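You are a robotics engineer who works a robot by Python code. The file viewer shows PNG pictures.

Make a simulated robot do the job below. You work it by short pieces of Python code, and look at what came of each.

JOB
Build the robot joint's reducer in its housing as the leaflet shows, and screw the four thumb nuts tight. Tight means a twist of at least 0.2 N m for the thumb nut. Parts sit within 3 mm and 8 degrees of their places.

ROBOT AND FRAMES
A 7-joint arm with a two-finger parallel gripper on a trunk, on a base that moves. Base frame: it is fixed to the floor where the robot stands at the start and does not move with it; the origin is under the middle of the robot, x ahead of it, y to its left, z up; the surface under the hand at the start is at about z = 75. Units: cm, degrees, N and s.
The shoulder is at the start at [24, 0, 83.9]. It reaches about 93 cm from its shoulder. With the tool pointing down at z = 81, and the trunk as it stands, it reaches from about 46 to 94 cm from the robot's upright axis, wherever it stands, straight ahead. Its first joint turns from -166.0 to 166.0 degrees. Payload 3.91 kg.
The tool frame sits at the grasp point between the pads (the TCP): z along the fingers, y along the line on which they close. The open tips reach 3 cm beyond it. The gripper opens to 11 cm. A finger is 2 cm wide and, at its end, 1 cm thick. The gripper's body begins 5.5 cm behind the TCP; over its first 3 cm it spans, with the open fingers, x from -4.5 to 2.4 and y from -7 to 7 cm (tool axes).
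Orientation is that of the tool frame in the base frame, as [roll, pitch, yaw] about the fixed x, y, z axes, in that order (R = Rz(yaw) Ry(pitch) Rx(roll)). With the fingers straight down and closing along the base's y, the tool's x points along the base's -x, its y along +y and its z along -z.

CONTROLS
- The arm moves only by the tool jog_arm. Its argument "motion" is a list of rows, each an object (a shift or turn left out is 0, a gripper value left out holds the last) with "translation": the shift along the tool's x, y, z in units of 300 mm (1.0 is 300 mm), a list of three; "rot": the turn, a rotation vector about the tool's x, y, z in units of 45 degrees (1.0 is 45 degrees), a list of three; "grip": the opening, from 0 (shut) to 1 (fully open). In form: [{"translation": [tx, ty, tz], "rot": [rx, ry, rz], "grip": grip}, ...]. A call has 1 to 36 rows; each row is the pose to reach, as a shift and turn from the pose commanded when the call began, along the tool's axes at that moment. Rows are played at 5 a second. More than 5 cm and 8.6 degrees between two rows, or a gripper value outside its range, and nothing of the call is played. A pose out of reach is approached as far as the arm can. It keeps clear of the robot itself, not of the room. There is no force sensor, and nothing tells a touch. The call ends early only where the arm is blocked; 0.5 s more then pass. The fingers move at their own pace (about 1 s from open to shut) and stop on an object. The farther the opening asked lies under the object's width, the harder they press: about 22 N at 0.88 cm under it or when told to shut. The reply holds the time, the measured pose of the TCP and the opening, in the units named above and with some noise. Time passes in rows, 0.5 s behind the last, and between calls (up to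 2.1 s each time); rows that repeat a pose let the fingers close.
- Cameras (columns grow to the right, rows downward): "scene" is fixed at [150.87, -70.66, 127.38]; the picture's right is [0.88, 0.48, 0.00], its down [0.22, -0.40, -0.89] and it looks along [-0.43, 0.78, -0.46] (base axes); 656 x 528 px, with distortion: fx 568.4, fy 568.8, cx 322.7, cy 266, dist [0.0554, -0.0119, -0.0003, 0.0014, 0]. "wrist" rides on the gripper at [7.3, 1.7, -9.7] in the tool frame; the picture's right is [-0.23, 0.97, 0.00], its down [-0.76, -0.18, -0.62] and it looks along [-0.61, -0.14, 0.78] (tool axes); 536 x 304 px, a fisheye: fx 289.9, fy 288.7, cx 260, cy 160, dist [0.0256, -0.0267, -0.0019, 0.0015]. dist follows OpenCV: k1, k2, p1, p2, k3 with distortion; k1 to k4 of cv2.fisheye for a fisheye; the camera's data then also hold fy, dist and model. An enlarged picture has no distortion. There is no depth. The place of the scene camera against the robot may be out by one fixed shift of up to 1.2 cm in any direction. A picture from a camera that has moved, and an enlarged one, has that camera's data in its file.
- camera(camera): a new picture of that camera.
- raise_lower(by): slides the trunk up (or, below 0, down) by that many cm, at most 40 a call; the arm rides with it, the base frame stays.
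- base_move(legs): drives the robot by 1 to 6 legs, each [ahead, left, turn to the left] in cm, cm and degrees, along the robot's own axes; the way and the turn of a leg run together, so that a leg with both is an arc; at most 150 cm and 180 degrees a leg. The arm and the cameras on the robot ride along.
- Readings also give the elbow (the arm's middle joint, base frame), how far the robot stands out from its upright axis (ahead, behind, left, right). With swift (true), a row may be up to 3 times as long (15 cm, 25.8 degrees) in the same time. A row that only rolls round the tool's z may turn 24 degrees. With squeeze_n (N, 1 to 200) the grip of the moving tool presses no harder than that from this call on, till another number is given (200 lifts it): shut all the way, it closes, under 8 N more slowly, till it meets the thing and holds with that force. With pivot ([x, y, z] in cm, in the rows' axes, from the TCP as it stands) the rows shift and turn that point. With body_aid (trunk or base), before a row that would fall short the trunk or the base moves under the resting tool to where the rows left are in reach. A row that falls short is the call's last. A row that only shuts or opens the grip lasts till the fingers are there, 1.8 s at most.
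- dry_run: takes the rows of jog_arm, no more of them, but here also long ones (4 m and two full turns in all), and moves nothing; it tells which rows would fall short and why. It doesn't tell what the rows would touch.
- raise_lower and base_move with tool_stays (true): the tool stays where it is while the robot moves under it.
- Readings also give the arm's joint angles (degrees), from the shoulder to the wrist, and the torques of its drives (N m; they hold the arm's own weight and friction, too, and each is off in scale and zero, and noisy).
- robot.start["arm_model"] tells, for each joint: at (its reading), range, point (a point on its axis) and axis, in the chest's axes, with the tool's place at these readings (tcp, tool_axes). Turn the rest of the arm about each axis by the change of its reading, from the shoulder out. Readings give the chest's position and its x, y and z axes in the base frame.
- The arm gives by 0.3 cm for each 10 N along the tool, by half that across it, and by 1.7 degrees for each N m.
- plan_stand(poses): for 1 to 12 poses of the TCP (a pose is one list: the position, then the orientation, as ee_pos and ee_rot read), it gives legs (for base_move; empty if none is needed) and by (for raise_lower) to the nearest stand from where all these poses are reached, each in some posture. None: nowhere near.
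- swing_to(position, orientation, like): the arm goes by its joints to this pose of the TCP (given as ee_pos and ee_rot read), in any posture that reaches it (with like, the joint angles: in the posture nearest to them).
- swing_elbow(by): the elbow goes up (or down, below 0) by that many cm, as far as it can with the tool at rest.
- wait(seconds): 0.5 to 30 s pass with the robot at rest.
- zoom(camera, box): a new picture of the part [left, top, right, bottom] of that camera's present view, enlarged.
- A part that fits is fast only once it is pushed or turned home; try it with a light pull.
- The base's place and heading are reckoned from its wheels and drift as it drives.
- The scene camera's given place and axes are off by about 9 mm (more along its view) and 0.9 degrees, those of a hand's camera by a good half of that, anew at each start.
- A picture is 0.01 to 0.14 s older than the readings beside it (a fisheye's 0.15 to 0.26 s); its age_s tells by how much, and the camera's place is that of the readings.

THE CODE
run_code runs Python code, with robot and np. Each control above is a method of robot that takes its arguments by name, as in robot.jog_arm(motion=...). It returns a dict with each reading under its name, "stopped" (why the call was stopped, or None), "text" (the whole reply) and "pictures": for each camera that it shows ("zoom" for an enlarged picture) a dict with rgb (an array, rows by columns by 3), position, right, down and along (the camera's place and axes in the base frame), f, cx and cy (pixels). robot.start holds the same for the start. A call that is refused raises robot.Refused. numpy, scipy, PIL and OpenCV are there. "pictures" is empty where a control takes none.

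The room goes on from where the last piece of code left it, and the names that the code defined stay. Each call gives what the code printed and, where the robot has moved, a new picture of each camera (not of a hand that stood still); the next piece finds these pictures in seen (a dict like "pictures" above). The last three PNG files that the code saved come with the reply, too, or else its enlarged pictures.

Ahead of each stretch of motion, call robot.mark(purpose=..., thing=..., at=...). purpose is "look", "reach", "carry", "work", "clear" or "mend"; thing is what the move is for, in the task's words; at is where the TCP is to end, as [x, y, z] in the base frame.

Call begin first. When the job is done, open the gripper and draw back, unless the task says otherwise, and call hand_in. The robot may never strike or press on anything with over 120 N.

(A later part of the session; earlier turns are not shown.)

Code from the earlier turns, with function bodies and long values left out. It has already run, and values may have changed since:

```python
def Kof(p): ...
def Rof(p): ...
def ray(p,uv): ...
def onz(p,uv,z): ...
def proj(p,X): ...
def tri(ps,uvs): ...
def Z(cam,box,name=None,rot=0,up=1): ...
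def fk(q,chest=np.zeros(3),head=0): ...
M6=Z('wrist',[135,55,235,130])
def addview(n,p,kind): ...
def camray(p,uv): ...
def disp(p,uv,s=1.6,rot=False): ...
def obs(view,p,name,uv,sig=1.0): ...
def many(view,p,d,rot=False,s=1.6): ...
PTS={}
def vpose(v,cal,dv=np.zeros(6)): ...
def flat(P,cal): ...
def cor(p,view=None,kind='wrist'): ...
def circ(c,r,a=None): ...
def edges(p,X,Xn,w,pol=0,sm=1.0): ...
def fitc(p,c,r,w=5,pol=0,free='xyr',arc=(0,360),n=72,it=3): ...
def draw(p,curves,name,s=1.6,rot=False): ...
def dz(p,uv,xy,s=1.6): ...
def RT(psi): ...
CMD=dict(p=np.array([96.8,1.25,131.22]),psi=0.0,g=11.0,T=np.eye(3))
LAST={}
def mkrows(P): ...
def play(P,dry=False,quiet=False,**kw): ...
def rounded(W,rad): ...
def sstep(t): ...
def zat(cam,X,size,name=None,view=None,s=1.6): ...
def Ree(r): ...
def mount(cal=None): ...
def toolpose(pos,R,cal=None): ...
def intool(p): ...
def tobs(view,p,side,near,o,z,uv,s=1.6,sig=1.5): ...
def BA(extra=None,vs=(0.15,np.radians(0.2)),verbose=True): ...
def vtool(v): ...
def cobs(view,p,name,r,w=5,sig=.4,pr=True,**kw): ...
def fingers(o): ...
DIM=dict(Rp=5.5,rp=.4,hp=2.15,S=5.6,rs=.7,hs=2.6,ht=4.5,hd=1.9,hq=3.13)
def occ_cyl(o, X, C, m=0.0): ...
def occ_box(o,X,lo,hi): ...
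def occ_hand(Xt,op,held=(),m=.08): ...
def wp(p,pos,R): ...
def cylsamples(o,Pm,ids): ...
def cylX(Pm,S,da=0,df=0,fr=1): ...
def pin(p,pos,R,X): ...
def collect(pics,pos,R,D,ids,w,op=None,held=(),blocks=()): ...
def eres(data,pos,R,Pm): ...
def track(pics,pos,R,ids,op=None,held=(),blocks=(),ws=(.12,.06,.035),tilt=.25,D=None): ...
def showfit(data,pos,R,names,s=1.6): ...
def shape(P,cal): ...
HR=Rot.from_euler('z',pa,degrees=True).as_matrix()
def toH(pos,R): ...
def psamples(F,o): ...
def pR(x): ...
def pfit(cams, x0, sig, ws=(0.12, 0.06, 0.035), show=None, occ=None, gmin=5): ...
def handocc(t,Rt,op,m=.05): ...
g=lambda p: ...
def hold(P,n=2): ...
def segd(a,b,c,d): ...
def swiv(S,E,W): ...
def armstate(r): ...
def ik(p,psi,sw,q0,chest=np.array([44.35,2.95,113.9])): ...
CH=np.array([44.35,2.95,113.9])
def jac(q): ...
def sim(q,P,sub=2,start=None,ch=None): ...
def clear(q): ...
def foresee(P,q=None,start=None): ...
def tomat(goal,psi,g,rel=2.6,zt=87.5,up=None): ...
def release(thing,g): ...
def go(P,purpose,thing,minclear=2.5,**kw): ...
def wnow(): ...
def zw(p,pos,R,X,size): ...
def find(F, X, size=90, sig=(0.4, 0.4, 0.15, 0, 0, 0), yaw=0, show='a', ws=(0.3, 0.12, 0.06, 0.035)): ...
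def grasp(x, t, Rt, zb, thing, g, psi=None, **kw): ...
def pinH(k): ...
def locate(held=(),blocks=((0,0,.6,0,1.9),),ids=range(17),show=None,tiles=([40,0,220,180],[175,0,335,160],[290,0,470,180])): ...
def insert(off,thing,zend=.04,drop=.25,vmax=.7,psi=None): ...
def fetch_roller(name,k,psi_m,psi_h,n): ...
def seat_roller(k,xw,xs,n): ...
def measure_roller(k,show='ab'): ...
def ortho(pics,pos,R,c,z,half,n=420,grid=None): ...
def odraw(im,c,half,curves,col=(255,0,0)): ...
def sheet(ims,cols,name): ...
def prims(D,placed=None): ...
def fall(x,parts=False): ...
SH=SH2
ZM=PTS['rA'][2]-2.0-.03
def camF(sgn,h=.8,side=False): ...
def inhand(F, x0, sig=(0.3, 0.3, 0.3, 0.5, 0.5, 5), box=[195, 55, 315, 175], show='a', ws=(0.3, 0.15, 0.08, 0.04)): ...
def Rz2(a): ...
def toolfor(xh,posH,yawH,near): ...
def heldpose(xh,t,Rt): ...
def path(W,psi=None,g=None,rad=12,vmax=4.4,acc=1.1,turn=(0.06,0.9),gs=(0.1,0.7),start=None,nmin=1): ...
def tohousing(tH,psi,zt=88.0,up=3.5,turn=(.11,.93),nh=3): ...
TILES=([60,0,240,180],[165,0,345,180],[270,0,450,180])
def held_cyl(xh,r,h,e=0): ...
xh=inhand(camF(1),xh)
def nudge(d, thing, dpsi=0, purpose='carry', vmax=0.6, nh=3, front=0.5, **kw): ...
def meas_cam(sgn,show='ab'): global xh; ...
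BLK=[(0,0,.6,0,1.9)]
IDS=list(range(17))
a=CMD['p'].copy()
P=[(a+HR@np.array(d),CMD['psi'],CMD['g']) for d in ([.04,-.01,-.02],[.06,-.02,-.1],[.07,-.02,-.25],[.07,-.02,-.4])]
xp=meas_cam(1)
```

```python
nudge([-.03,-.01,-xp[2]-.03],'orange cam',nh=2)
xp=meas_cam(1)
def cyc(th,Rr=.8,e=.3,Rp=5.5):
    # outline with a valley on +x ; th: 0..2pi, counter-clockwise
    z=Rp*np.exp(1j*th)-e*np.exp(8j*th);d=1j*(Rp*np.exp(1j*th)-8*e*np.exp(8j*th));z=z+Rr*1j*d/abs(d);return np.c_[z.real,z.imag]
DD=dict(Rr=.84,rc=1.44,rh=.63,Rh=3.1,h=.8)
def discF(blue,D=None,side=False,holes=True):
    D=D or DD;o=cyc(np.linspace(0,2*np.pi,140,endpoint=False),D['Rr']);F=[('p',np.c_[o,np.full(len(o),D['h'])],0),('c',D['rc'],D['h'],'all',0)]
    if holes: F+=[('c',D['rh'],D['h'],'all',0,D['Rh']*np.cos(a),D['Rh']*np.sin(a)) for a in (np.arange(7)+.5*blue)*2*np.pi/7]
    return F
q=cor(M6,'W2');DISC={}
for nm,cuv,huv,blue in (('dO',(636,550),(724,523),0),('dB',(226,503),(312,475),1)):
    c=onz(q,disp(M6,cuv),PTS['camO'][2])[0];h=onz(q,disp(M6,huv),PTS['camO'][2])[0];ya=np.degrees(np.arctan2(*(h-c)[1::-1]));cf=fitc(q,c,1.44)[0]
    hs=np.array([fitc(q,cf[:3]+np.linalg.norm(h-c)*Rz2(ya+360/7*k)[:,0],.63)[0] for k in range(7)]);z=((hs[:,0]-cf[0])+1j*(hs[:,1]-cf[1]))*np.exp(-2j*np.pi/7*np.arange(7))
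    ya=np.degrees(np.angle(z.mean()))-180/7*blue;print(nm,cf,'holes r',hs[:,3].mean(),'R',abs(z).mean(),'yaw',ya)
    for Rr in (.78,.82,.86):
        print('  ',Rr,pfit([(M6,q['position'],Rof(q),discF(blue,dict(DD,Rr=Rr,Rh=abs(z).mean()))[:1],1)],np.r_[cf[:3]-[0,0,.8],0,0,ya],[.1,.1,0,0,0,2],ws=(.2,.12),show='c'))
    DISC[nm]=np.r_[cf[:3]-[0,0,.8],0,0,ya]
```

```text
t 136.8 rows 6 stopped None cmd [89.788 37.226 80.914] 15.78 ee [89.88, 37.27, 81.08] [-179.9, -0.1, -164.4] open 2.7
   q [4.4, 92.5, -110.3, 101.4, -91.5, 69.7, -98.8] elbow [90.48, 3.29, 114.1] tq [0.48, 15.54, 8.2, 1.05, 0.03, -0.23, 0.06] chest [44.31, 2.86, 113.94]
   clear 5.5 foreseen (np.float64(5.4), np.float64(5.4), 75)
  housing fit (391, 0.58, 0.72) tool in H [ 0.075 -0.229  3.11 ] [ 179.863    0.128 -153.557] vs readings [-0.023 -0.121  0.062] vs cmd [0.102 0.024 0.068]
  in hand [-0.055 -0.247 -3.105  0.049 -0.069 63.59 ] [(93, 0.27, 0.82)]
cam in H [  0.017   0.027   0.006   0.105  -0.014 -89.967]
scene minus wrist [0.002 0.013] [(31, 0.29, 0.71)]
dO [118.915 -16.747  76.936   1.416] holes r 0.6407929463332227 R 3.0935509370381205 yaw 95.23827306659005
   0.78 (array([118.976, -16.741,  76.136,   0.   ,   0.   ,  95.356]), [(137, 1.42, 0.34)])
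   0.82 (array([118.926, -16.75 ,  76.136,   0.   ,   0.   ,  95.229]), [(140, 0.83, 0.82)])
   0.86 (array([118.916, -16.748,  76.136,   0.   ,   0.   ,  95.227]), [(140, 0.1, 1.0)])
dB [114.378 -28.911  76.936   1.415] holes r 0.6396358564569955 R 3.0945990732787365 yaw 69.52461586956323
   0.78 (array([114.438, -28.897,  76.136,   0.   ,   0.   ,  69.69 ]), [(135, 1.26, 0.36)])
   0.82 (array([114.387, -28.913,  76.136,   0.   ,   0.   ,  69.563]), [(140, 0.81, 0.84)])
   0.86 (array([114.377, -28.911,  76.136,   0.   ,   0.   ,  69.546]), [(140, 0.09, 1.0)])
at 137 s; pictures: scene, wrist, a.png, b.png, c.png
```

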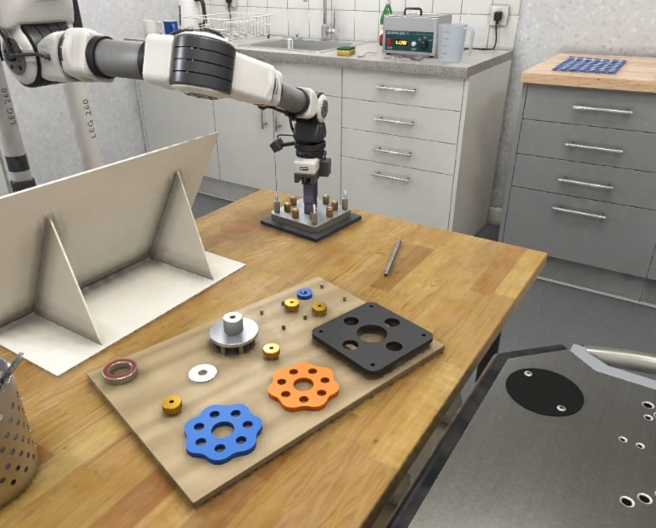

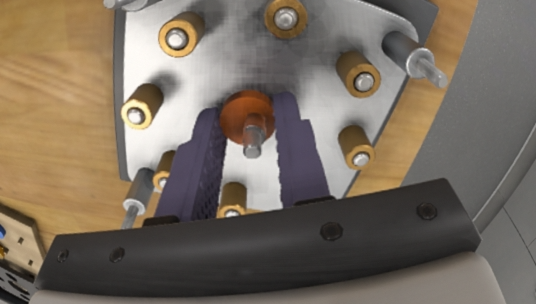

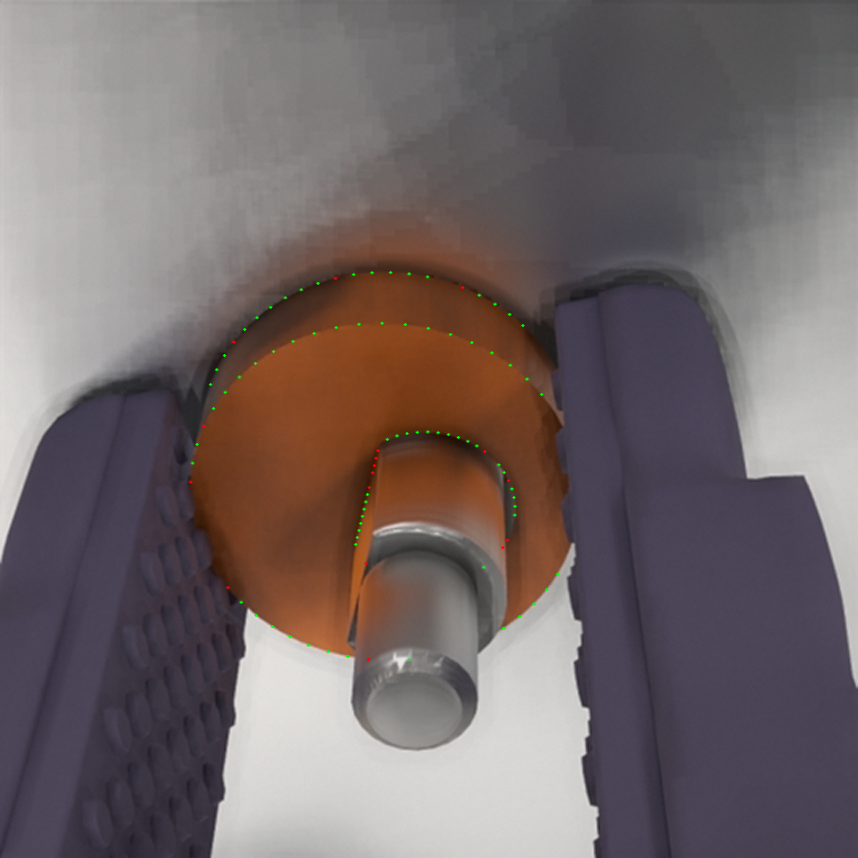

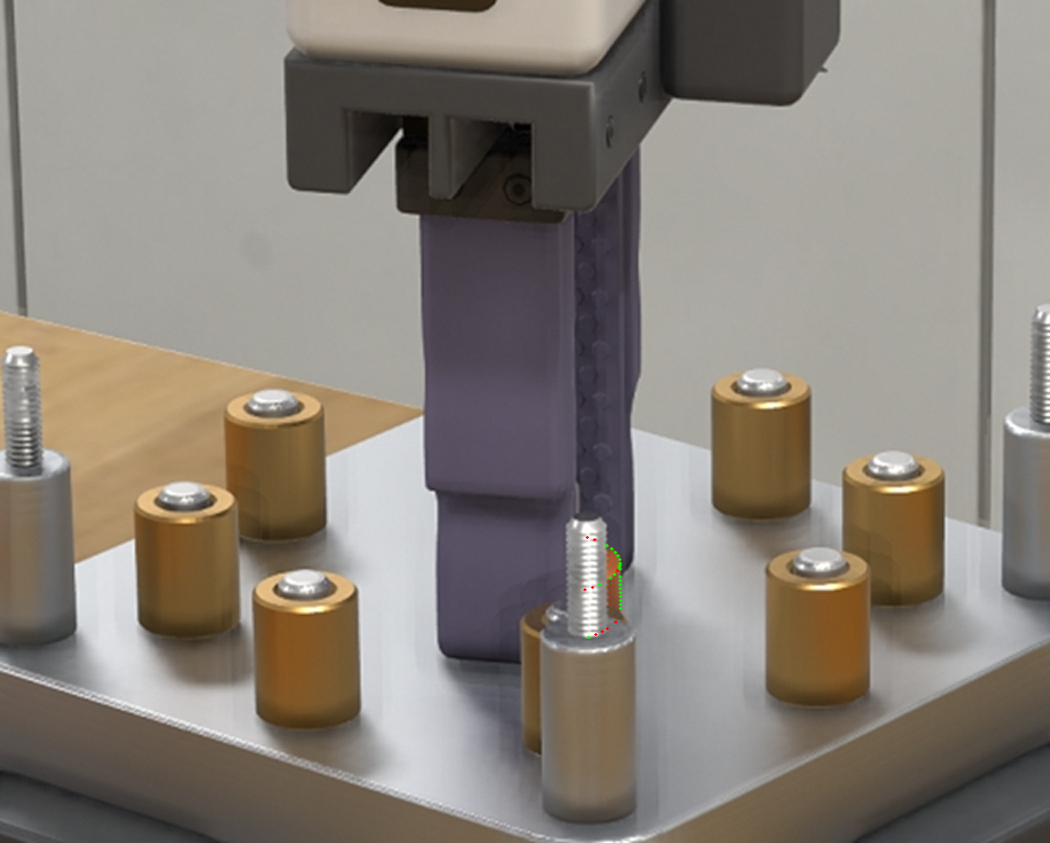

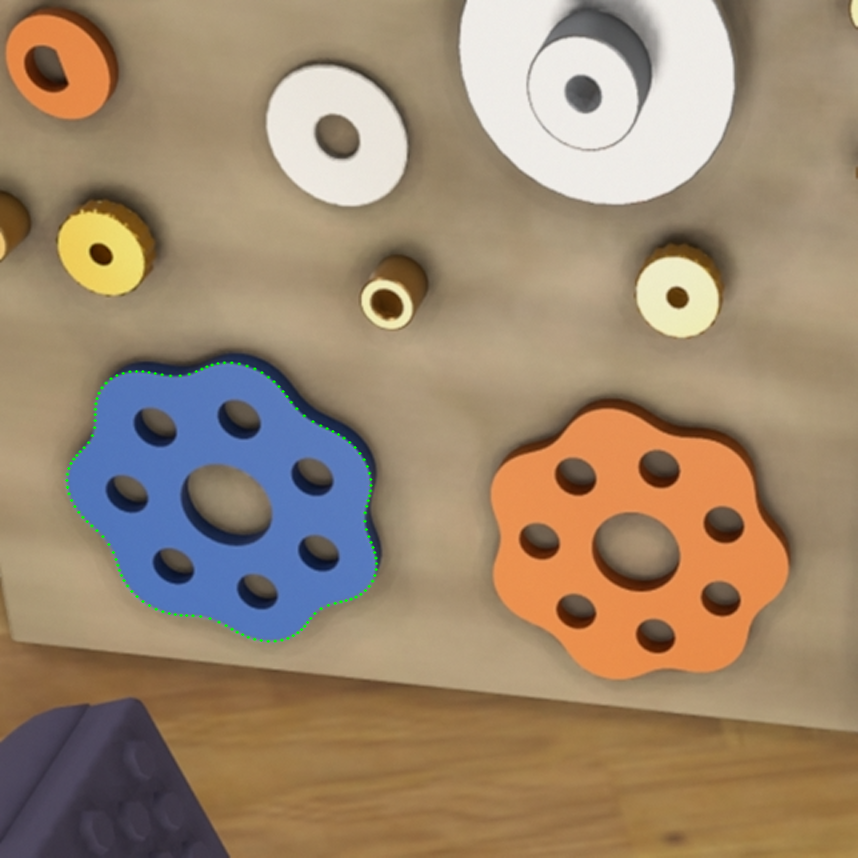

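```python
DD.update(Rr=.85,rc=1.43,rh=.64,Rh=3.1)
o=np.c_[cyc(np.linspace(0,2*np.pi,2000),.85),np.zeros(2000)]@Rz2(-90).T+[0,-.3,0];rol=np.array([pinH(k) for k in range(8)])
for ang in (22.5,20,64.3,65.5,66.5,67.5):
  for lat in (-.15,0,.15):
    u=Rz2(ang)[:,0];v=Rz2(ang)[:,1];A=o@u;B=o@v-lat;m=abs(B)<=1;i=np.where(m)[0][A[m].argmax()];j=np.where(m)[0][A[m].argmin()];cl=[]
    for lo,hi in ((A[i],A[i]+1.5),(A[j]-1.5,A[j])):
        da=np.maximum(np.maximum(lo-rol@u,rol@u-hi),0);db=np.maximum(abs(rol@v-lat)-1,0);cl.append(np.hypot(da,db).min()-.8)
    other=A[m&(abs(B+np.sign(B[i]))<.02)&(A>0)].max()
    print(ang,lat,'width',round(A[i]-A[j],2),'mid',round((A[i]+A[j])/2,2),'contacts',B[i].round(2),B[j].round(2),'gap at other edge',round(A[i]-other,3),'clear',np.round(cl,2))
goal=np.r_[DISC['dO'][:2],ZM+3+2.6]
P=tomat(goal,-43,11,rel=3.6);P+=path([goal-[0,0,2.5]],start=P[-1]);print(len(P),foresee(P),play(P,dry=True))
```

```text
22.5 -0.15 width 9.73 mid -0.16 contacts 0.78 0.42 gap at other edge 0.55 clear [0.15 0.15]
22.5 0 width 9.73 mid -0.16 contacts 0.63 0.27 gap at other edge 0.53 clear [0.3 0.3]
22.5 0.15 width 9.73 mid -0.16 contacts 0.48 0.12 gap at other edge 0.497 clear [0.15 0.15]
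20 -0.15 width 9.7 mid -0.18 contacts 0.91 0.28 gap at other edge 0.471 clear [-0.07  0.23]
20 0 width 9.7 mid -0.18 contacts 0.76 0.13 gap at other edge 0.475 clear [0.08 0.08]
20 0.15 width 9.7 mid -0.18 contacts 0.61 -0.02 gap at other edge 0.466 clear [ 0.23 -0.07]
64.3 -0.15 width 9.53 mid -0.46 contacts -1.0 0.02 gap at other edge 0.01 clear [-0.13  0.17]
64.3 0 width 9.55 mid -0.44 contacts 1.0 -0.13 gap at other edge 0.061 clear [0.02 0.02]
64.3 0.15 width 9.57 mid -0.44 contacts 1.0 -0.28 gap at other edge 0.126 clear [ 0.17 -0.13]
65.5 -0.15 width 9.56 mid -0.44 contacts 0.99 0.1 gap at other edge 0.077 clear [-0.02  0.28]
65.5 0 width 9.59 mid -0.43 contacts 1.0 -0.05 gap at other edge 0.146 clear [0.13 0.13]
65.5 0.15 width 9.6 mid -0.42 contacts 0.99 -0.2 gap at other edge 0.203 clear [ 0.28 -0.02]
66.5 -0.15 width 9.59 mid -0.43 contacts 0.99 0.16 gap at other edge 0.143 clear [0.07 0.26]
66.5 0 width 9.61 mid -0.42 contacts 0.99 0.01 gap at other edge 0.208 clear [0.22 0.22]
66.5 0.15 width 9.63 mid -0.41 contacts 1.0 -0.14 gap at other edge 0.261 clear [0.24 0.07]
67.5 -0.15 width 9.62 mid -0.41 contacts 1.0 0.22 gap at other edge 0.212 clear [0.15 0.17]
67.5 0 width 9.64 mid -0.4 contacts 1.0 0.07 gap at other edge 0.273 clear [0.3  0.31]
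67.5 0.15 width 9.65 mid -0.4 contacts 0.98 -0.08 gap at other edge 0.314 clear [0.15 0.17]
27 (np.float64(1.9), np.float64(1.9), 73, array([  39.,   86., -110.,   46.,  -79.,   73., -131.])) every row is in reach
at 137 s; pictures: scene, wrist
```

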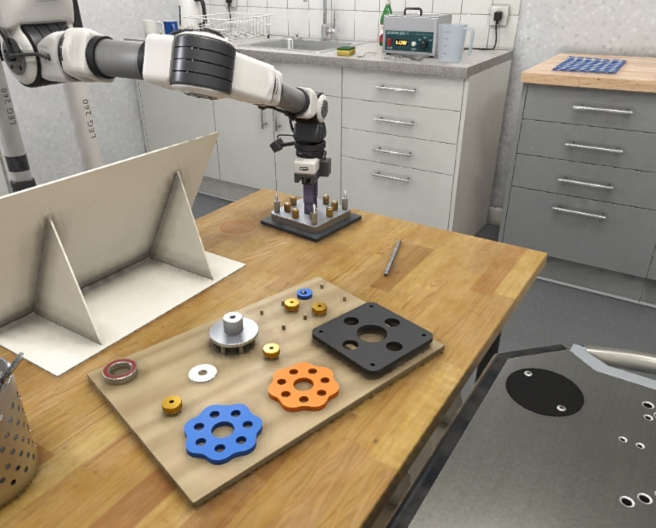

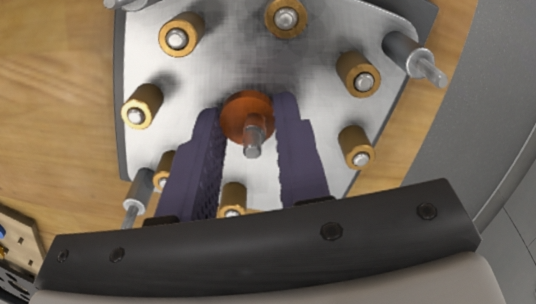

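```python
release('orange cam',3.7)
def elbowup(thing,at,sw=45):
    q,_=ik(fk(LAST['joint angles'],CH)[0],CMD['psi'],sw,np.array(LAST['joint angles']),CH);by=fk(q,CH)[2][3][2]-fk(LAST['joint angles'],CH)[2][3][2]
    robot.mark(purpose='reach',thing=thing,at=[round(float(v),1) for v in at]);r=robot.swing_elbow(by=round(float(by),1));LAST.update(r);print('elbow up',round(by,1),r['ee_pos'],r['elbow'],r['joint angles'])
elbowup('orange disc',DISC['dO'][:3],48)
def discgrip(x,near):
    # closing axis 9.64 degrees past a valley; returns the TCP's place (x,y) and the hand's yaw
    c=[(x[5]+9.64+360/7*k) for k in range(-14,14)];ax=min(c,key=lambda a:abs(a-90-near));return x[:3]+Rz2(ax)@[-.045,.277,0],ax-90
g,psi=discgrip(DISC['dO'],-88);goal=np.r_[g[:2],ZM+3+2.6]-[.1,0,0];print(goal,psi)
P=hold(tomat(goal,psi,11,rel=None),1);print(foresee(P+path([goal-[0,0,2.5]],start=P[-1])))
go(P,'reach','orange disc')
p,pos,R=wnow();t,Rt=toolpose(pos,R);z=Z('wrist',[150,0,350,200])
x,st=pfit([(z,pos,R,discF(0),1)],DISC['dO']-[0,0,.1,0,0,0],(.4,.4,.3,.3,.3,3),occ=handocc(t,Rt,LAST['opening']),show='a',ws=(.3,.15,.08,.04));print(x,st,t,'tips over mat',t[2]-3-x[2])
zs=zat('scene',DISC['dO'][:3]+[0,0,1],130,'b')
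```

```text
elbow up 10.2 [89.84, 37.26, 81.07] [88.25, 9.17, 124.23] [-6.2, 110.4, -129.9, 101.4, -72.6, 48.9, -102.1]
[118.761 -16.472  81.669] -87.9788697905528
(np.float64(4.8), np.float64(4.8), 57, array([  36.,   91., -125.,   47.,  -63.,   66.,  -88.]))
t 143.7 rows 24 stopped None cmd [118.761 -16.472  81.669] -87.98 ee [118.97, -16.36, 81.72] [-179.8, 0.0, 92.2] open 10.86
   q [37.7, 92.1, -119.7, 48.4, -67.8, 69.9, -86.1] elbow [84.52, -16.76, 113.63] tq [0.72, 22.3, 6.09, -2.64, 0.06, -0.11, 0.04] chest [44.39, 2.85, 113.85]
   clear 5.4 foreseen (np.float64(6.3), np.float64(6.3), 56)
[119.136 -16.756  75.985   0.203   0.211  95.175] [(372, 0.2, 1.0)] [119.012 -16.45   81.61 ] tips over mat 2.6245531653407284
at 144 s; pictures: scene, wrist, a.png, b.png
```

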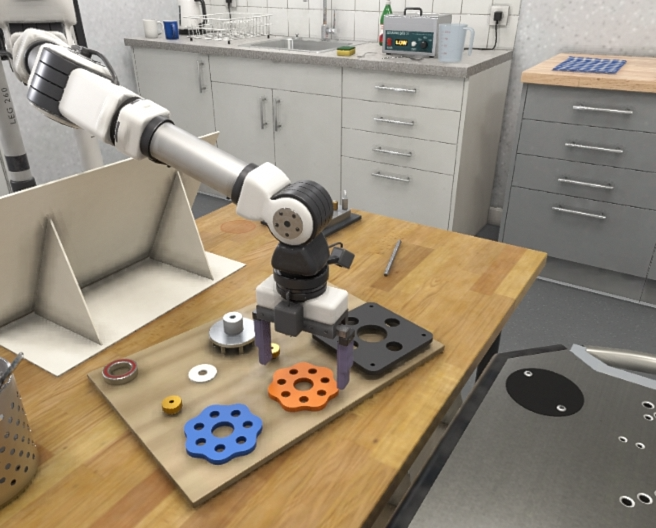

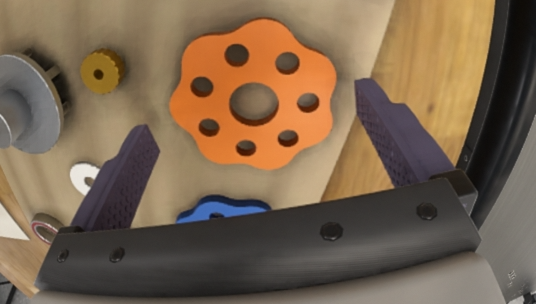

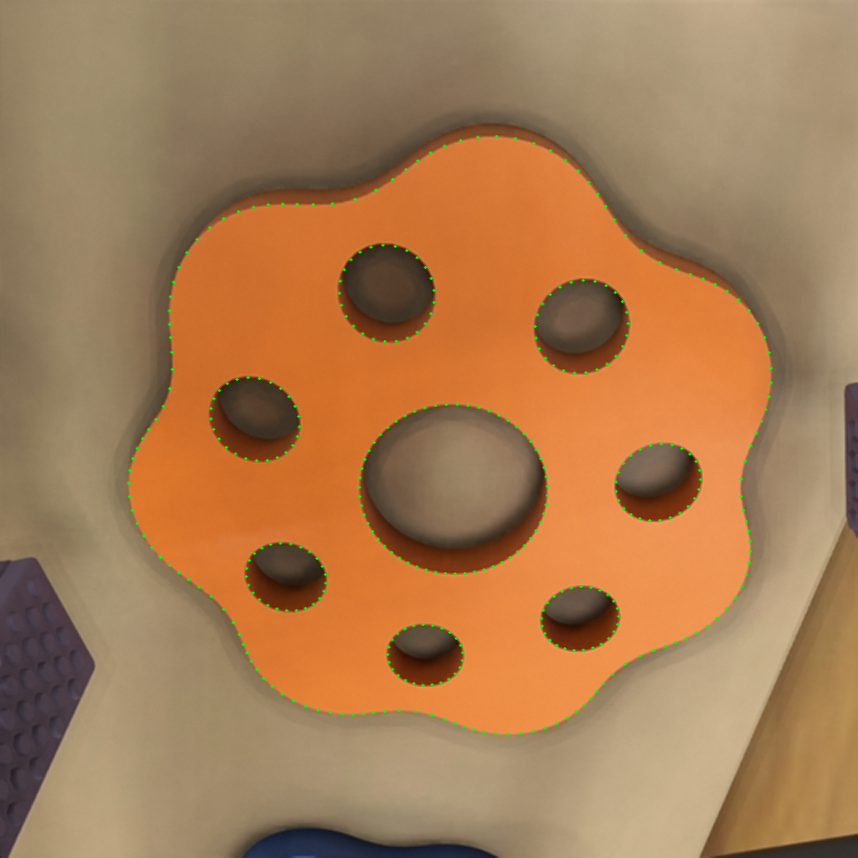

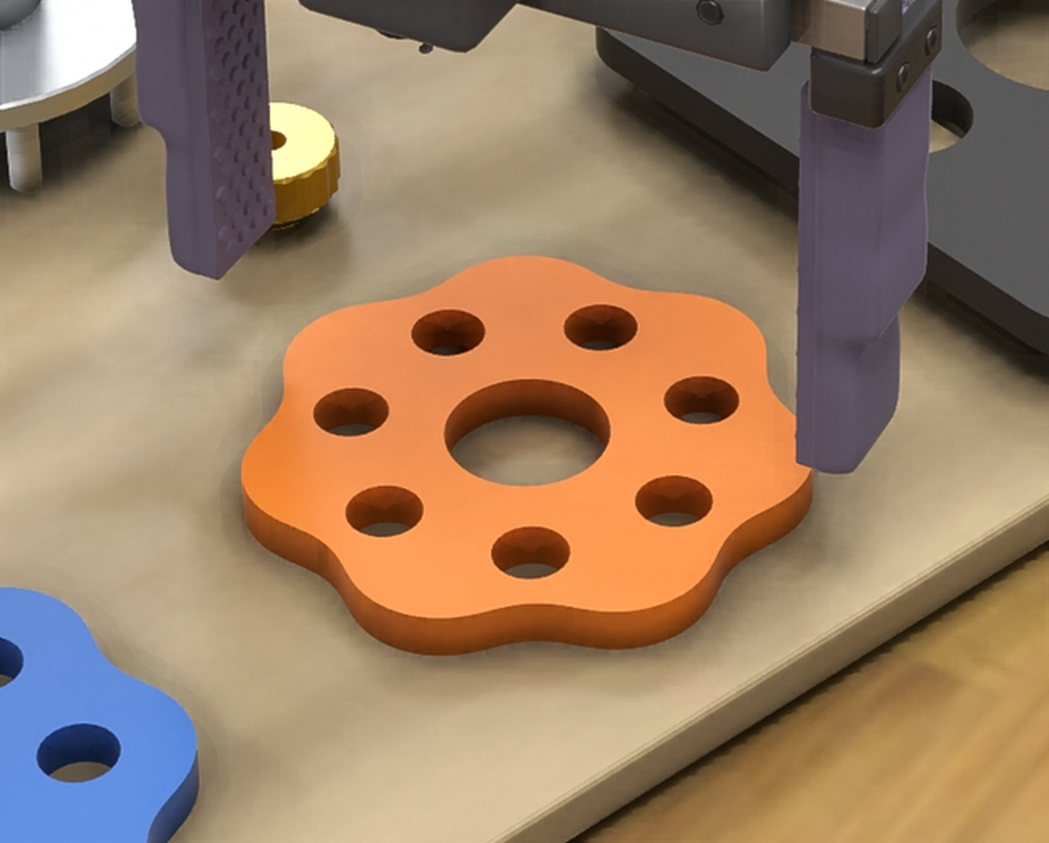

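```python
g,psi=discgrip(x,CMD['psi']);yt=np.degrees(np.arctan2(Rt[1,0],Rt[0,0]));dpsi=(psi+180-yt+180)%360-180;print(g,psi,dpsi)
grasp(np.r_[g,0,0,0],t,Rt,3.13,'orange disc',8.7,psi=CMD['psi']+dpsi)
yh=x[5]-(psi+180);x0=np.r_[Rz2(-(psi+180))@(x[:3]-g)+[0,0,-3.13],0,0,yh]
DBOX=[140,0,360,220]
xh=inhand(discF(0),x0,box=DBOX,sig=(.3,.3,.3,1,1,3));print(x0)
```

```text
[119.082 -16.481  75.985] -88.0423395133793 -0.2394441760811219
t 145.5 rows 6 stopped None cmd [118.84  -16.496  79.175] -88.22 ee [118.95, -16.53, 79.15] [-179.9, 0.1, 91.7] open 9.57
   q [36.9, 89.5, -120.2, 46.1, -68.5, 68.4, -86.5] elbow [85.04, -16.22, 111.96] tq [0.89, 21.95, 5.97, -3.15, 0.06, 0.04, 0.05] chest [44.39, 2.86, 113.85]
   clear 3.8 foreseen (np.float64(3.8), np.float64(3.8), 62)
  in hand [-0.184 -0.165 -3.126  0.111 -0.303  3.403] [(354, 0.22, 1.0)]
[-0.277 -0.045 -3.13   0.     0.     3.217]
at 146 s; pictures: scene, wrist, a.png
```

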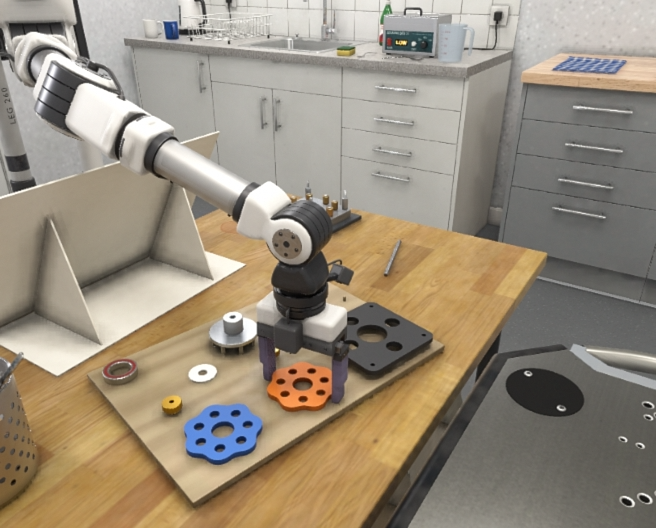

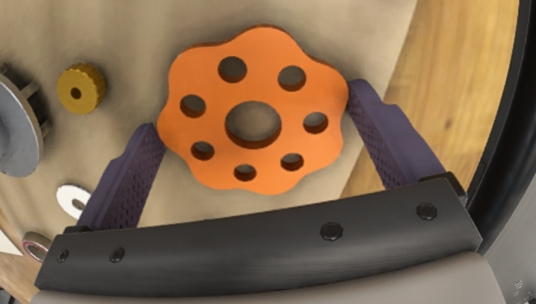

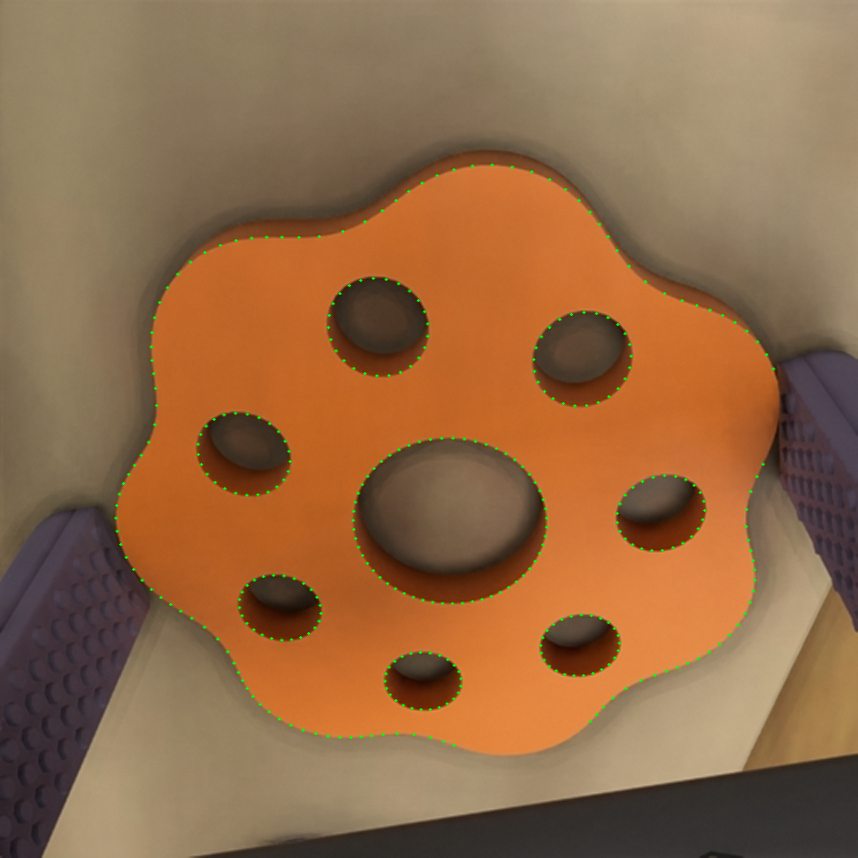

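```python
YD=-90+4*360/7
tH,psi=toolfor(xh,[0,-.3,3.75],YD,-78);print(tH,psi)
go(tohousing(tH,psi,zt=88.5),'carry','orange disc')
HT=([30,0,230,200],[150,0,350,200],[270,0,470,200])
def meas_disc(blue,tgt,show='ab'):
    global xh
    xh=inhand(discF(blue),xh,box=DBOX,sig=(.3,.3,.3,2,2,3),show=show[0],ws=(.25,.12,.06,.04))
    p,pos,R,t,Rt,st=locate([held_cyl(xh,4.97,.8)],tiles=HT,blocks=BLK,ids=IDS);xp=heldpose(xh,t,Rt);print('disc in H, by wrist',xp)
    zs=Z('scene',[268,168,352,235]);hoc=handocc(t,Rt,LAST['opening'],.03);Pm=prims(DIM)
    def oc(o,X):
        m=hoc(o,X)
        for C in Pm: m|=occ_cyl(o,X,C,.06)&(C[4]>X[:,2]-.2)
        return m
    xs,s2=pfit([(zs,*SH,discF(blue),1)],xp,[.05,.05,.05,.1,.1,1],occ=oc,show=show[1],ws=(.12,.08,.05));print('scene minus wrist',SH[1][:2]@(xs[:3]-xp[:3]),xs[3:]-xp[3:],s2)
    e=xp-np.r_[tgt[:2],0,0,0,tgt[2]];print('error',e,'fingers',np.degrees(np.arctan2(Rt[1,1],Rt[0,1])),t);return e,xs-xp
e,es=meas_disc(0,(0,-.3,YD))
```

```text
[-0.222 -0.192  6.876] -78.5102843459668
t 150.4 rows 24 stopped None cmd [89.494 37.302 84.748] -78.51 ee [89.59, 37.38, 84.76] [-179.8, 0.0, 101.5] open 9.57
   q [2.2, 103.8, -114.6, 103.5, -81.0, 63.3, -5.4] elbow [89.84, 4.86, 120.76] tq [1.18, 16.67, 8.43, -1.25, 0.02, -0.06, 0.09] chest [44.34, 2.87, 113.82]
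   clear 10.0 foreseen (np.float64(4.1), np.float64(10.5), 61)
  in hand [-0.205 -0.032 -3.114  0.181 -0.312  3.689] [(342, 0.25, 1.0)]
  housing fit (318, 0.38, 0.81) tool in H [-0.284 -0.142  6.86 ] [179.745   0.264 112.291] vs readings [-0.151  0.047 -0.009] vs cmd [ 0.059  0.101 -0.016]
disc in H, by wrist [ -0.158  -0.328   3.747   0.073  -0.05  115.981]
scene minus wrist [ 0.028 -0.002] [-0.076  0.18  -0.037] [(350, 0.09, 0.99)]
error [-0.158 -0.028  3.747  0.073 -0.05   0.267] fingers 22.292399200829024 [-0.284 -0.142  6.86 ]
at 150 s; pictures: scene, wrist, a.png, b.png
```

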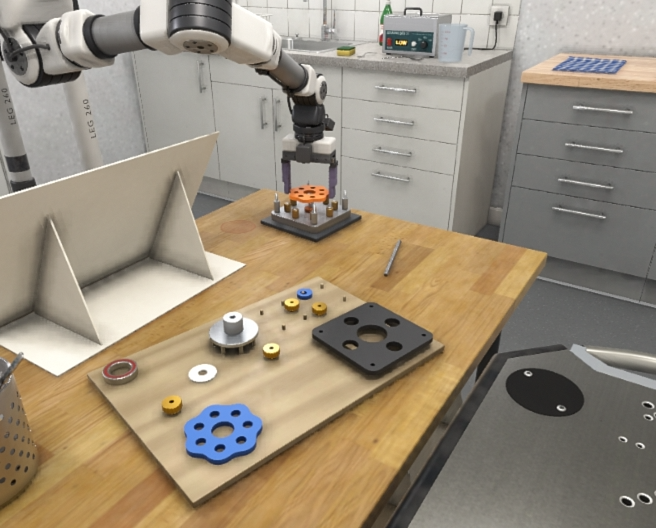

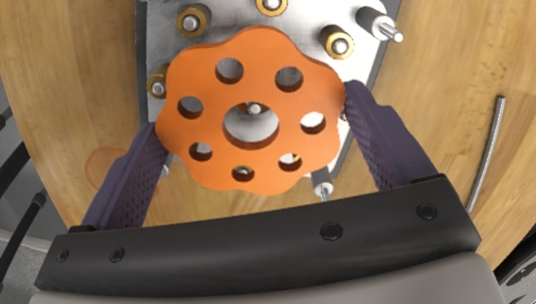

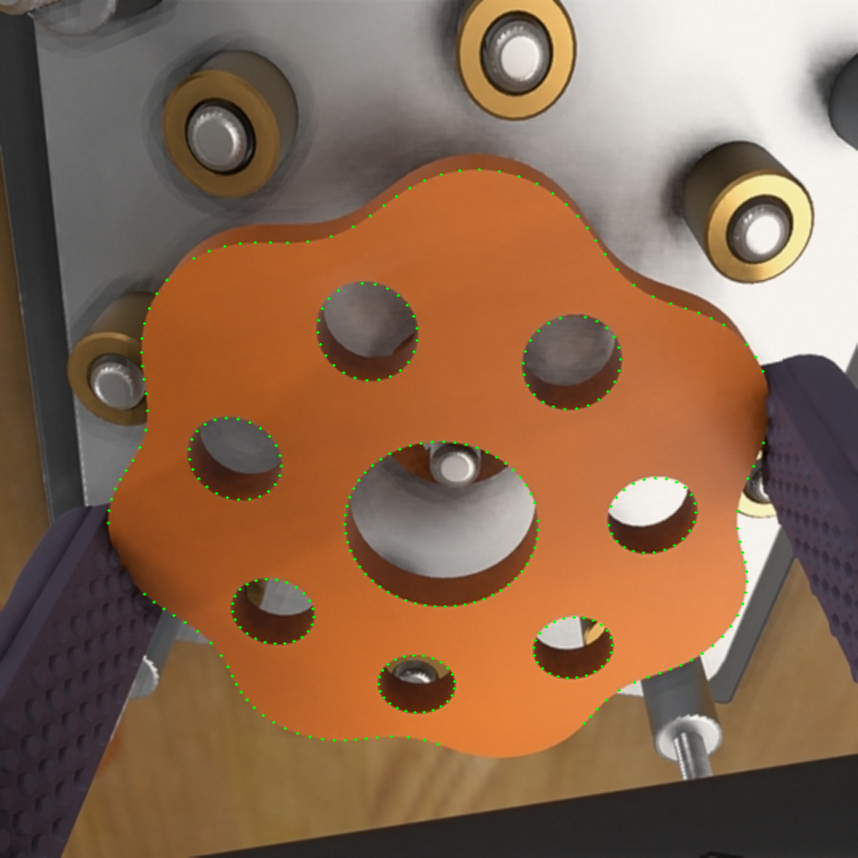

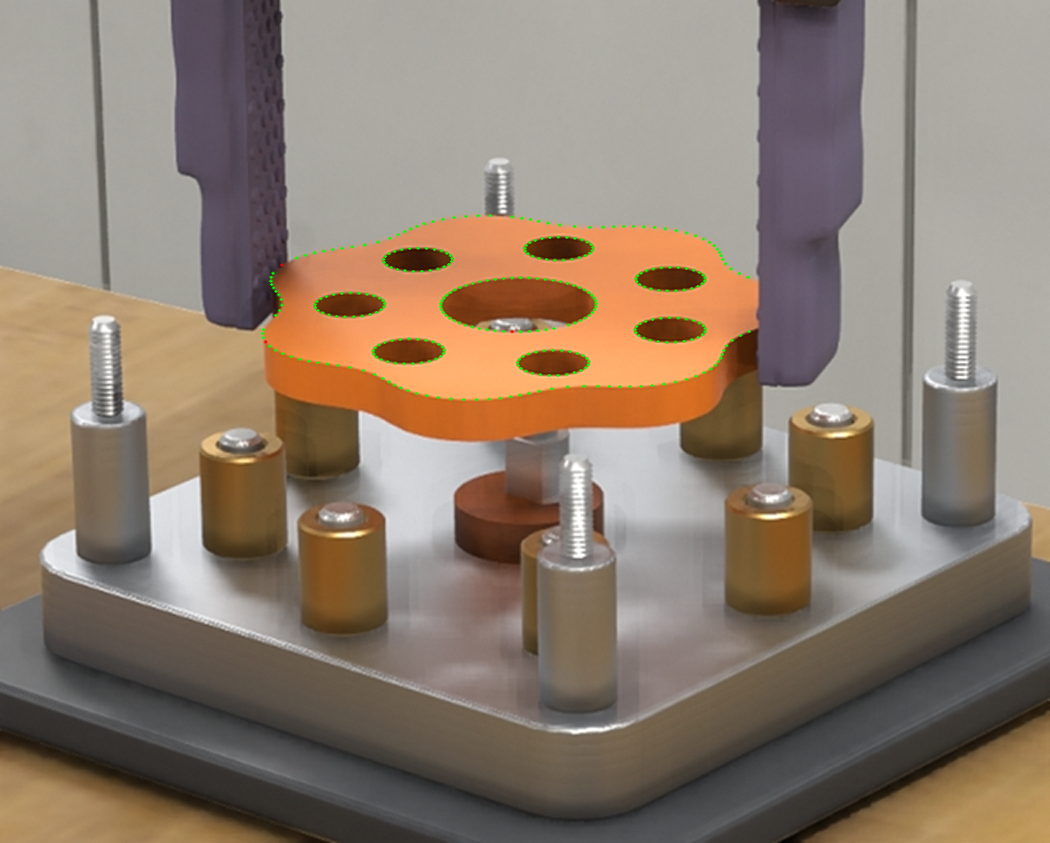

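```python
nudge([-e[0]-.015,-e[1]-.01,2.25-e[2]],'orange disc',dpsi=-.2)
e,es=meas_disc(0,(0,-.3,YD))
```

```text
t 151.9 rows 7 stopped None cmd [89.638 37.293 83.251] -78.71 ee [89.8, 37.48, 83.31] [-179.8, 0.0, 101.5] open 9.57
   q [1.6, 102.4, -115.9, 102.7, -82.3, 62.4, -5.2] elbow [89.85, 5.29, 119.77] tq [0.81, 16.36, 8.15, -0.97, 0.03, -0.1, 0.04] chest [44.35, 2.87, 113.82]
   clear 9.1 foreseen (np.float64(9.2), np.float64(9.2), 64)
  in hand [-0.204 -0.031 -3.113  0.178 -0.321  3.692] [(343, 0.24, 1.0)]
  housing fit (300, 0.43, 0.85) tool in H [-0.113 -0.109  5.389] [-179.807    0.018  112.206] vs readings [ 0.136  0.083 -0.037] vs cmd [0.089 0.11  0.01 ]
disc in H, by wrist [ -0.016  -0.291   2.276   0.14    0.459 115.896]
scene minus wrist [-0.003  0.002] [-0.152 -0.321  0.064] [(347, 0.1, 1.0)]
error [-0.016  0.009  2.276  0.14   0.459  0.182] fingers 22.20591045701422 [-0.113 -0.109  5.389]
at 152 s; pictures: scene, wrist, a.png, b.png
```

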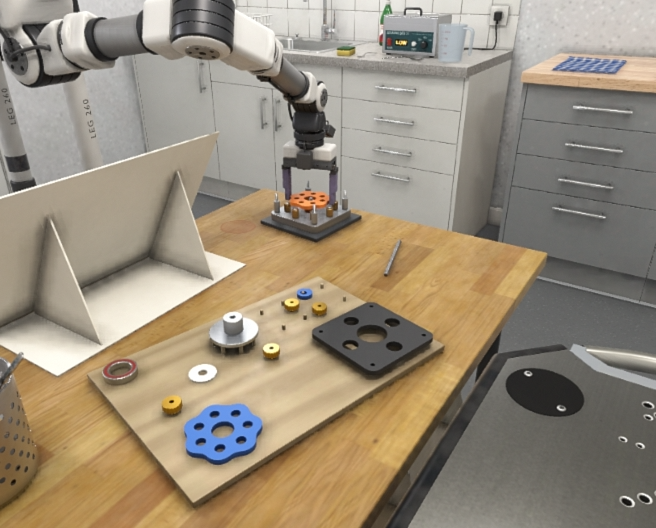

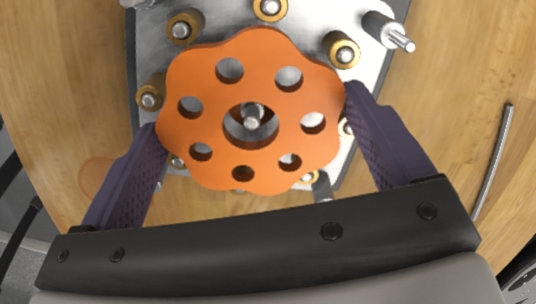

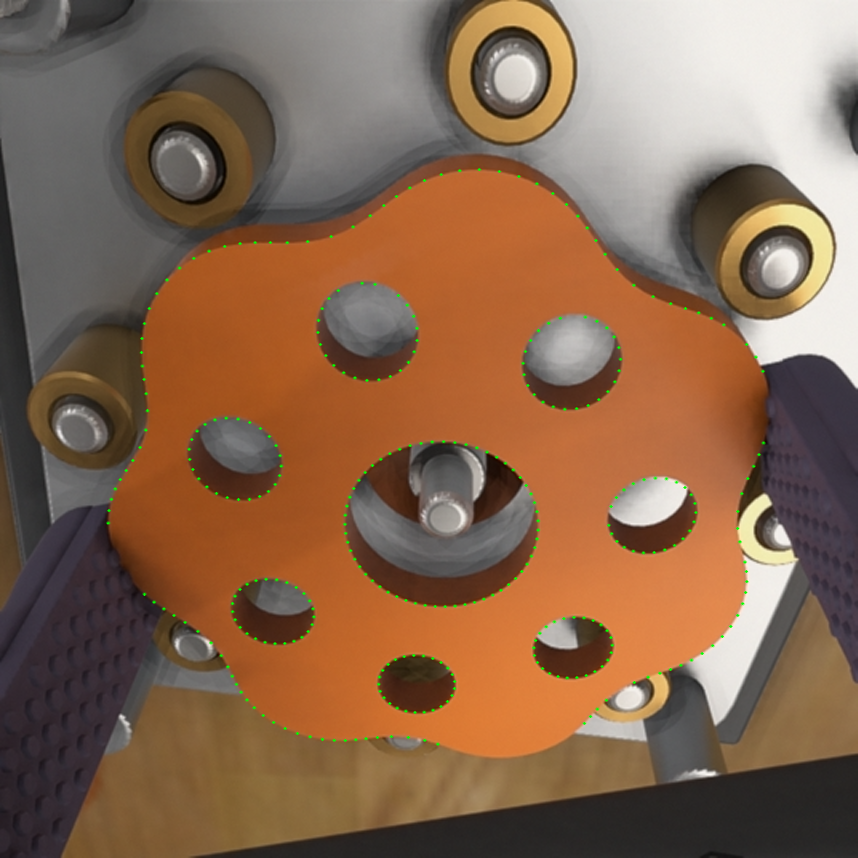

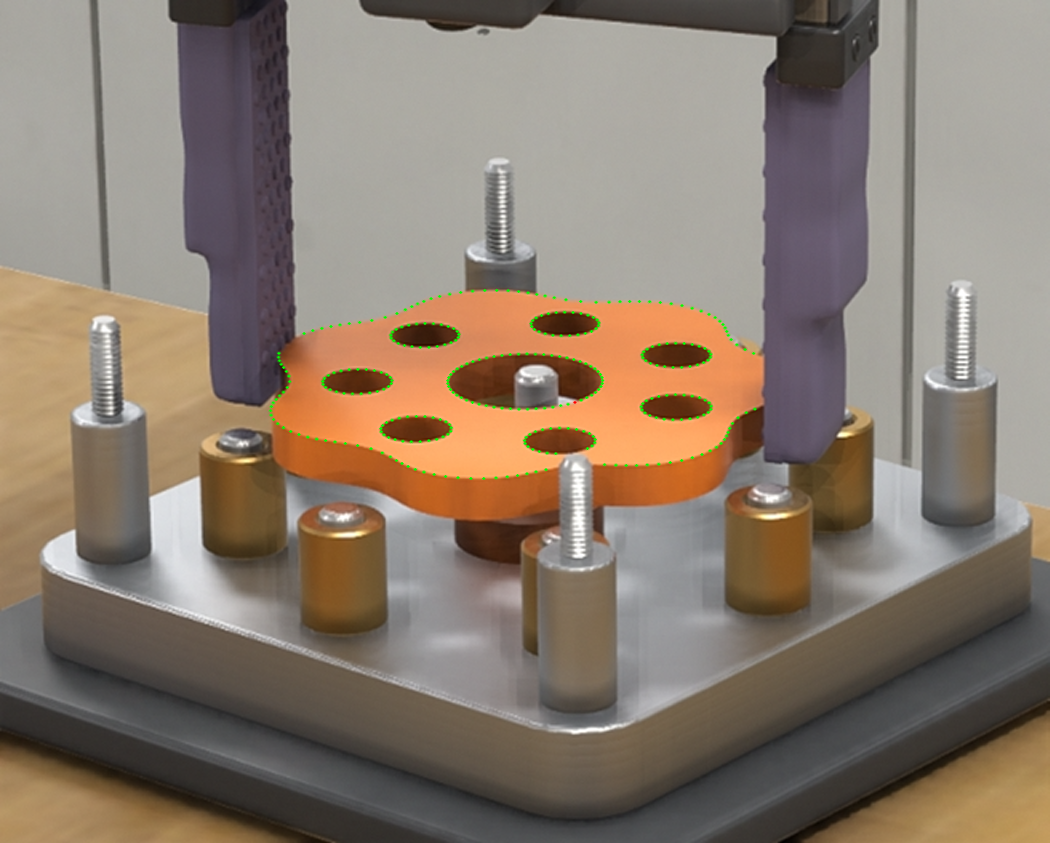

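```python
nudge([.01,-.005,.95-e[2]],'orange disc',vmax=.45)
e,es=meas_disc(0,(0,-.3,YD))
```

```text
t 153.4 rows 7 stopped None cmd [89.647 37.286 81.925] -78.71 ee [89.82, 37.29, 82.08] [-179.8, 0.0, 101.5] open 9.57
   q [1.3, 101.3, -117.0, 102.1, -83.4, 61.6, -5.1] elbow [90.02, 5.55, 119.63] tq [0.45, 16.55, 8.17, -1.1, -0.03, -0.04, 0.05] chest [44.35, 2.87, 113.82]
   clear 8.4 foreseen (np.float64(8.4), np.float64(8.4), 64)
  in hand [-0.202 -0.033 -3.111  0.147 -0.359  3.71 ] [(348, 0.24, 1.0)]
  housing fit (341, 0.42, 0.83) tool in H [-0.066 -0.174  4.044] [-179.828    0.044  112.225] vs readings [-0.065  0.058 -0.025] vs cmd [ 0.115  0.045 -0.009]
disc in H, by wrist [  0.033  -0.355   0.933   0.17    0.414 115.934]
scene minus wrist [0.013 0.003] [-0.171 -0.266  0.019] [(291, 0.09, 1.0)]
error [ 0.033 -0.055  0.933  0.17   0.414  0.219] fingers 22.22502516227572 [-0.066 -0.174  4.044]
at 153 s; pictures: scene, wrist, a.png, b.png
```

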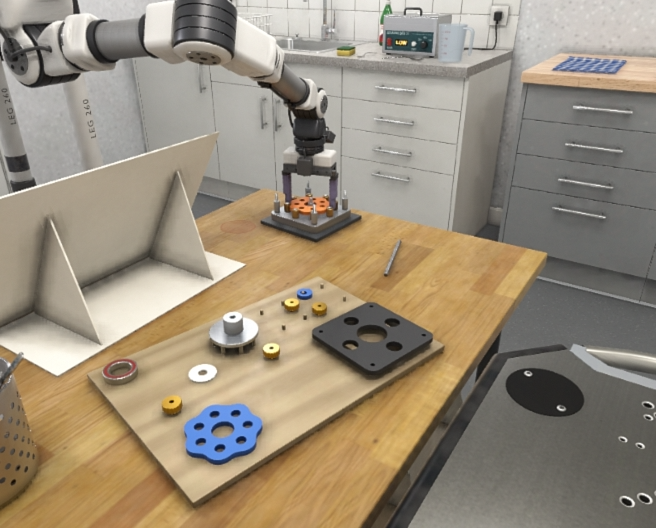

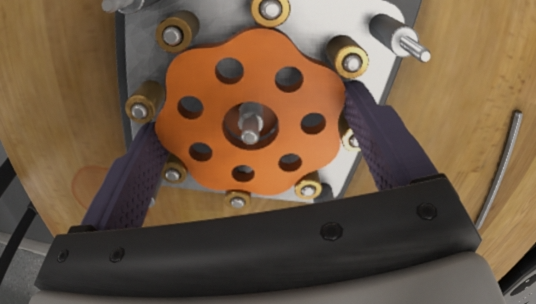

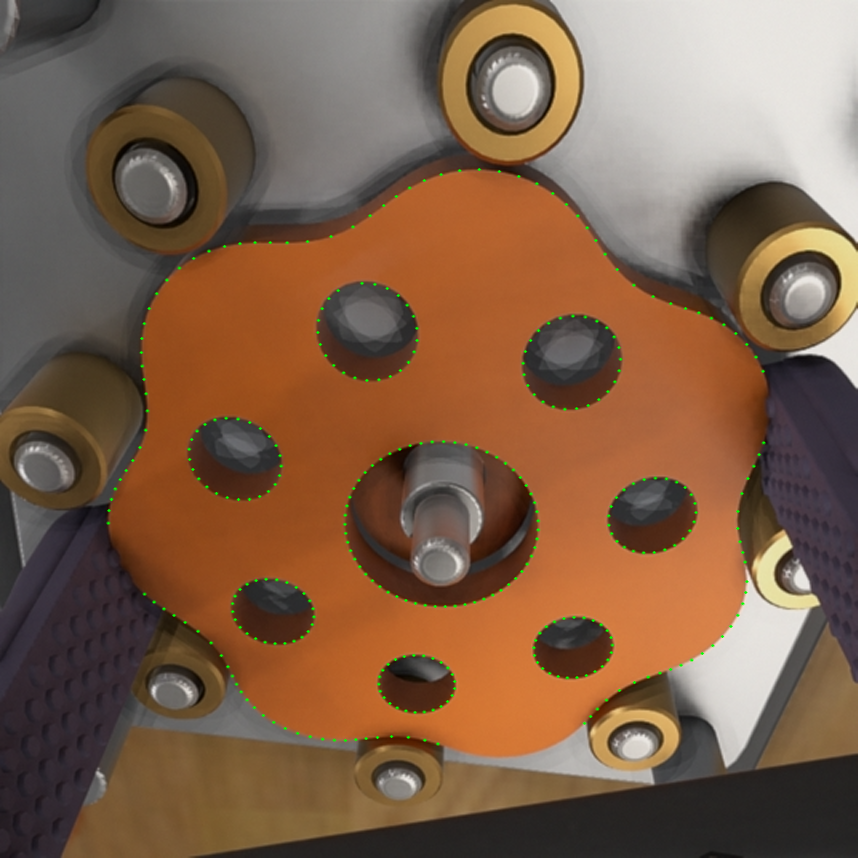

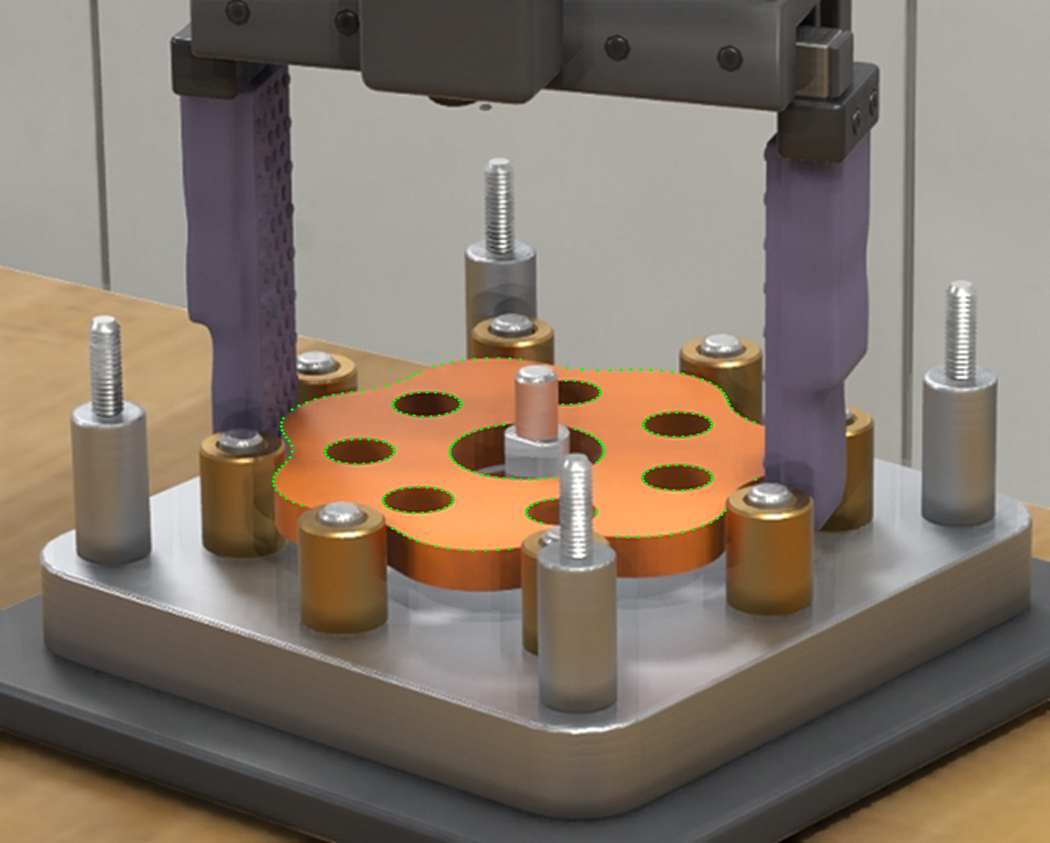

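```python
a=CMD['p'].copy()
P=[(a+HR@np.array(d),CMD['psi'],CMD['g']) for d in ([-.015,.04,-.03],[-.02,.055,-.1],[-.02,.06,-.2],[-.02,.06,-.33])]
go(hold(P,2),'carry','orange disc')
e,es=meas_disc(0,(0,-.3,YD))
```

```text
t 154.7 rows 6 stopped None cmd [89.639 37.348 81.595] -78.71 ee [89.72, 37.32, 81.84] [-179.8, 0.0, 101.5] open 9.57
   q [1.2, 101.1, -117.1, 102.0, -83.5, 61.5, -5.1] elbow [89.84, 5.44, 119.25] tq [0.66, 14.84, 7.36, -0.77, -0.11, 0.05, 0.09] chest [44.33, 2.86, 113.82]
   clear 8.3 foreseen (np.float64(8.3), np.float64(8.3), 64)
  in hand [-0.204 -0.032 -3.113  0.152 -0.359  3.716] [(346, 0.24, 1.0)]
  housing fit (340, 0.46, 0.81) tool in H [-0.084 -0.142  3.897] [-179.79     0.002  112.206] vs readings [0.02  0.084 0.052] vs cmd [0.112 0.017 0.174]
disc in H, by wrist [  0.012  -0.322   0.784   0.193   0.47  115.921]
scene minus wrist [0.007 0.009] [-0.168 -0.272  0.036] [(279, 0.1, 1.0)]
error [ 0.012 -0.022  0.784  0.193  0.47   0.206] fingers 22.20626656695705 [-0.084 -0.142  3.897]
at 155 s; pictures: scene, wrist, a.png, b.png
```

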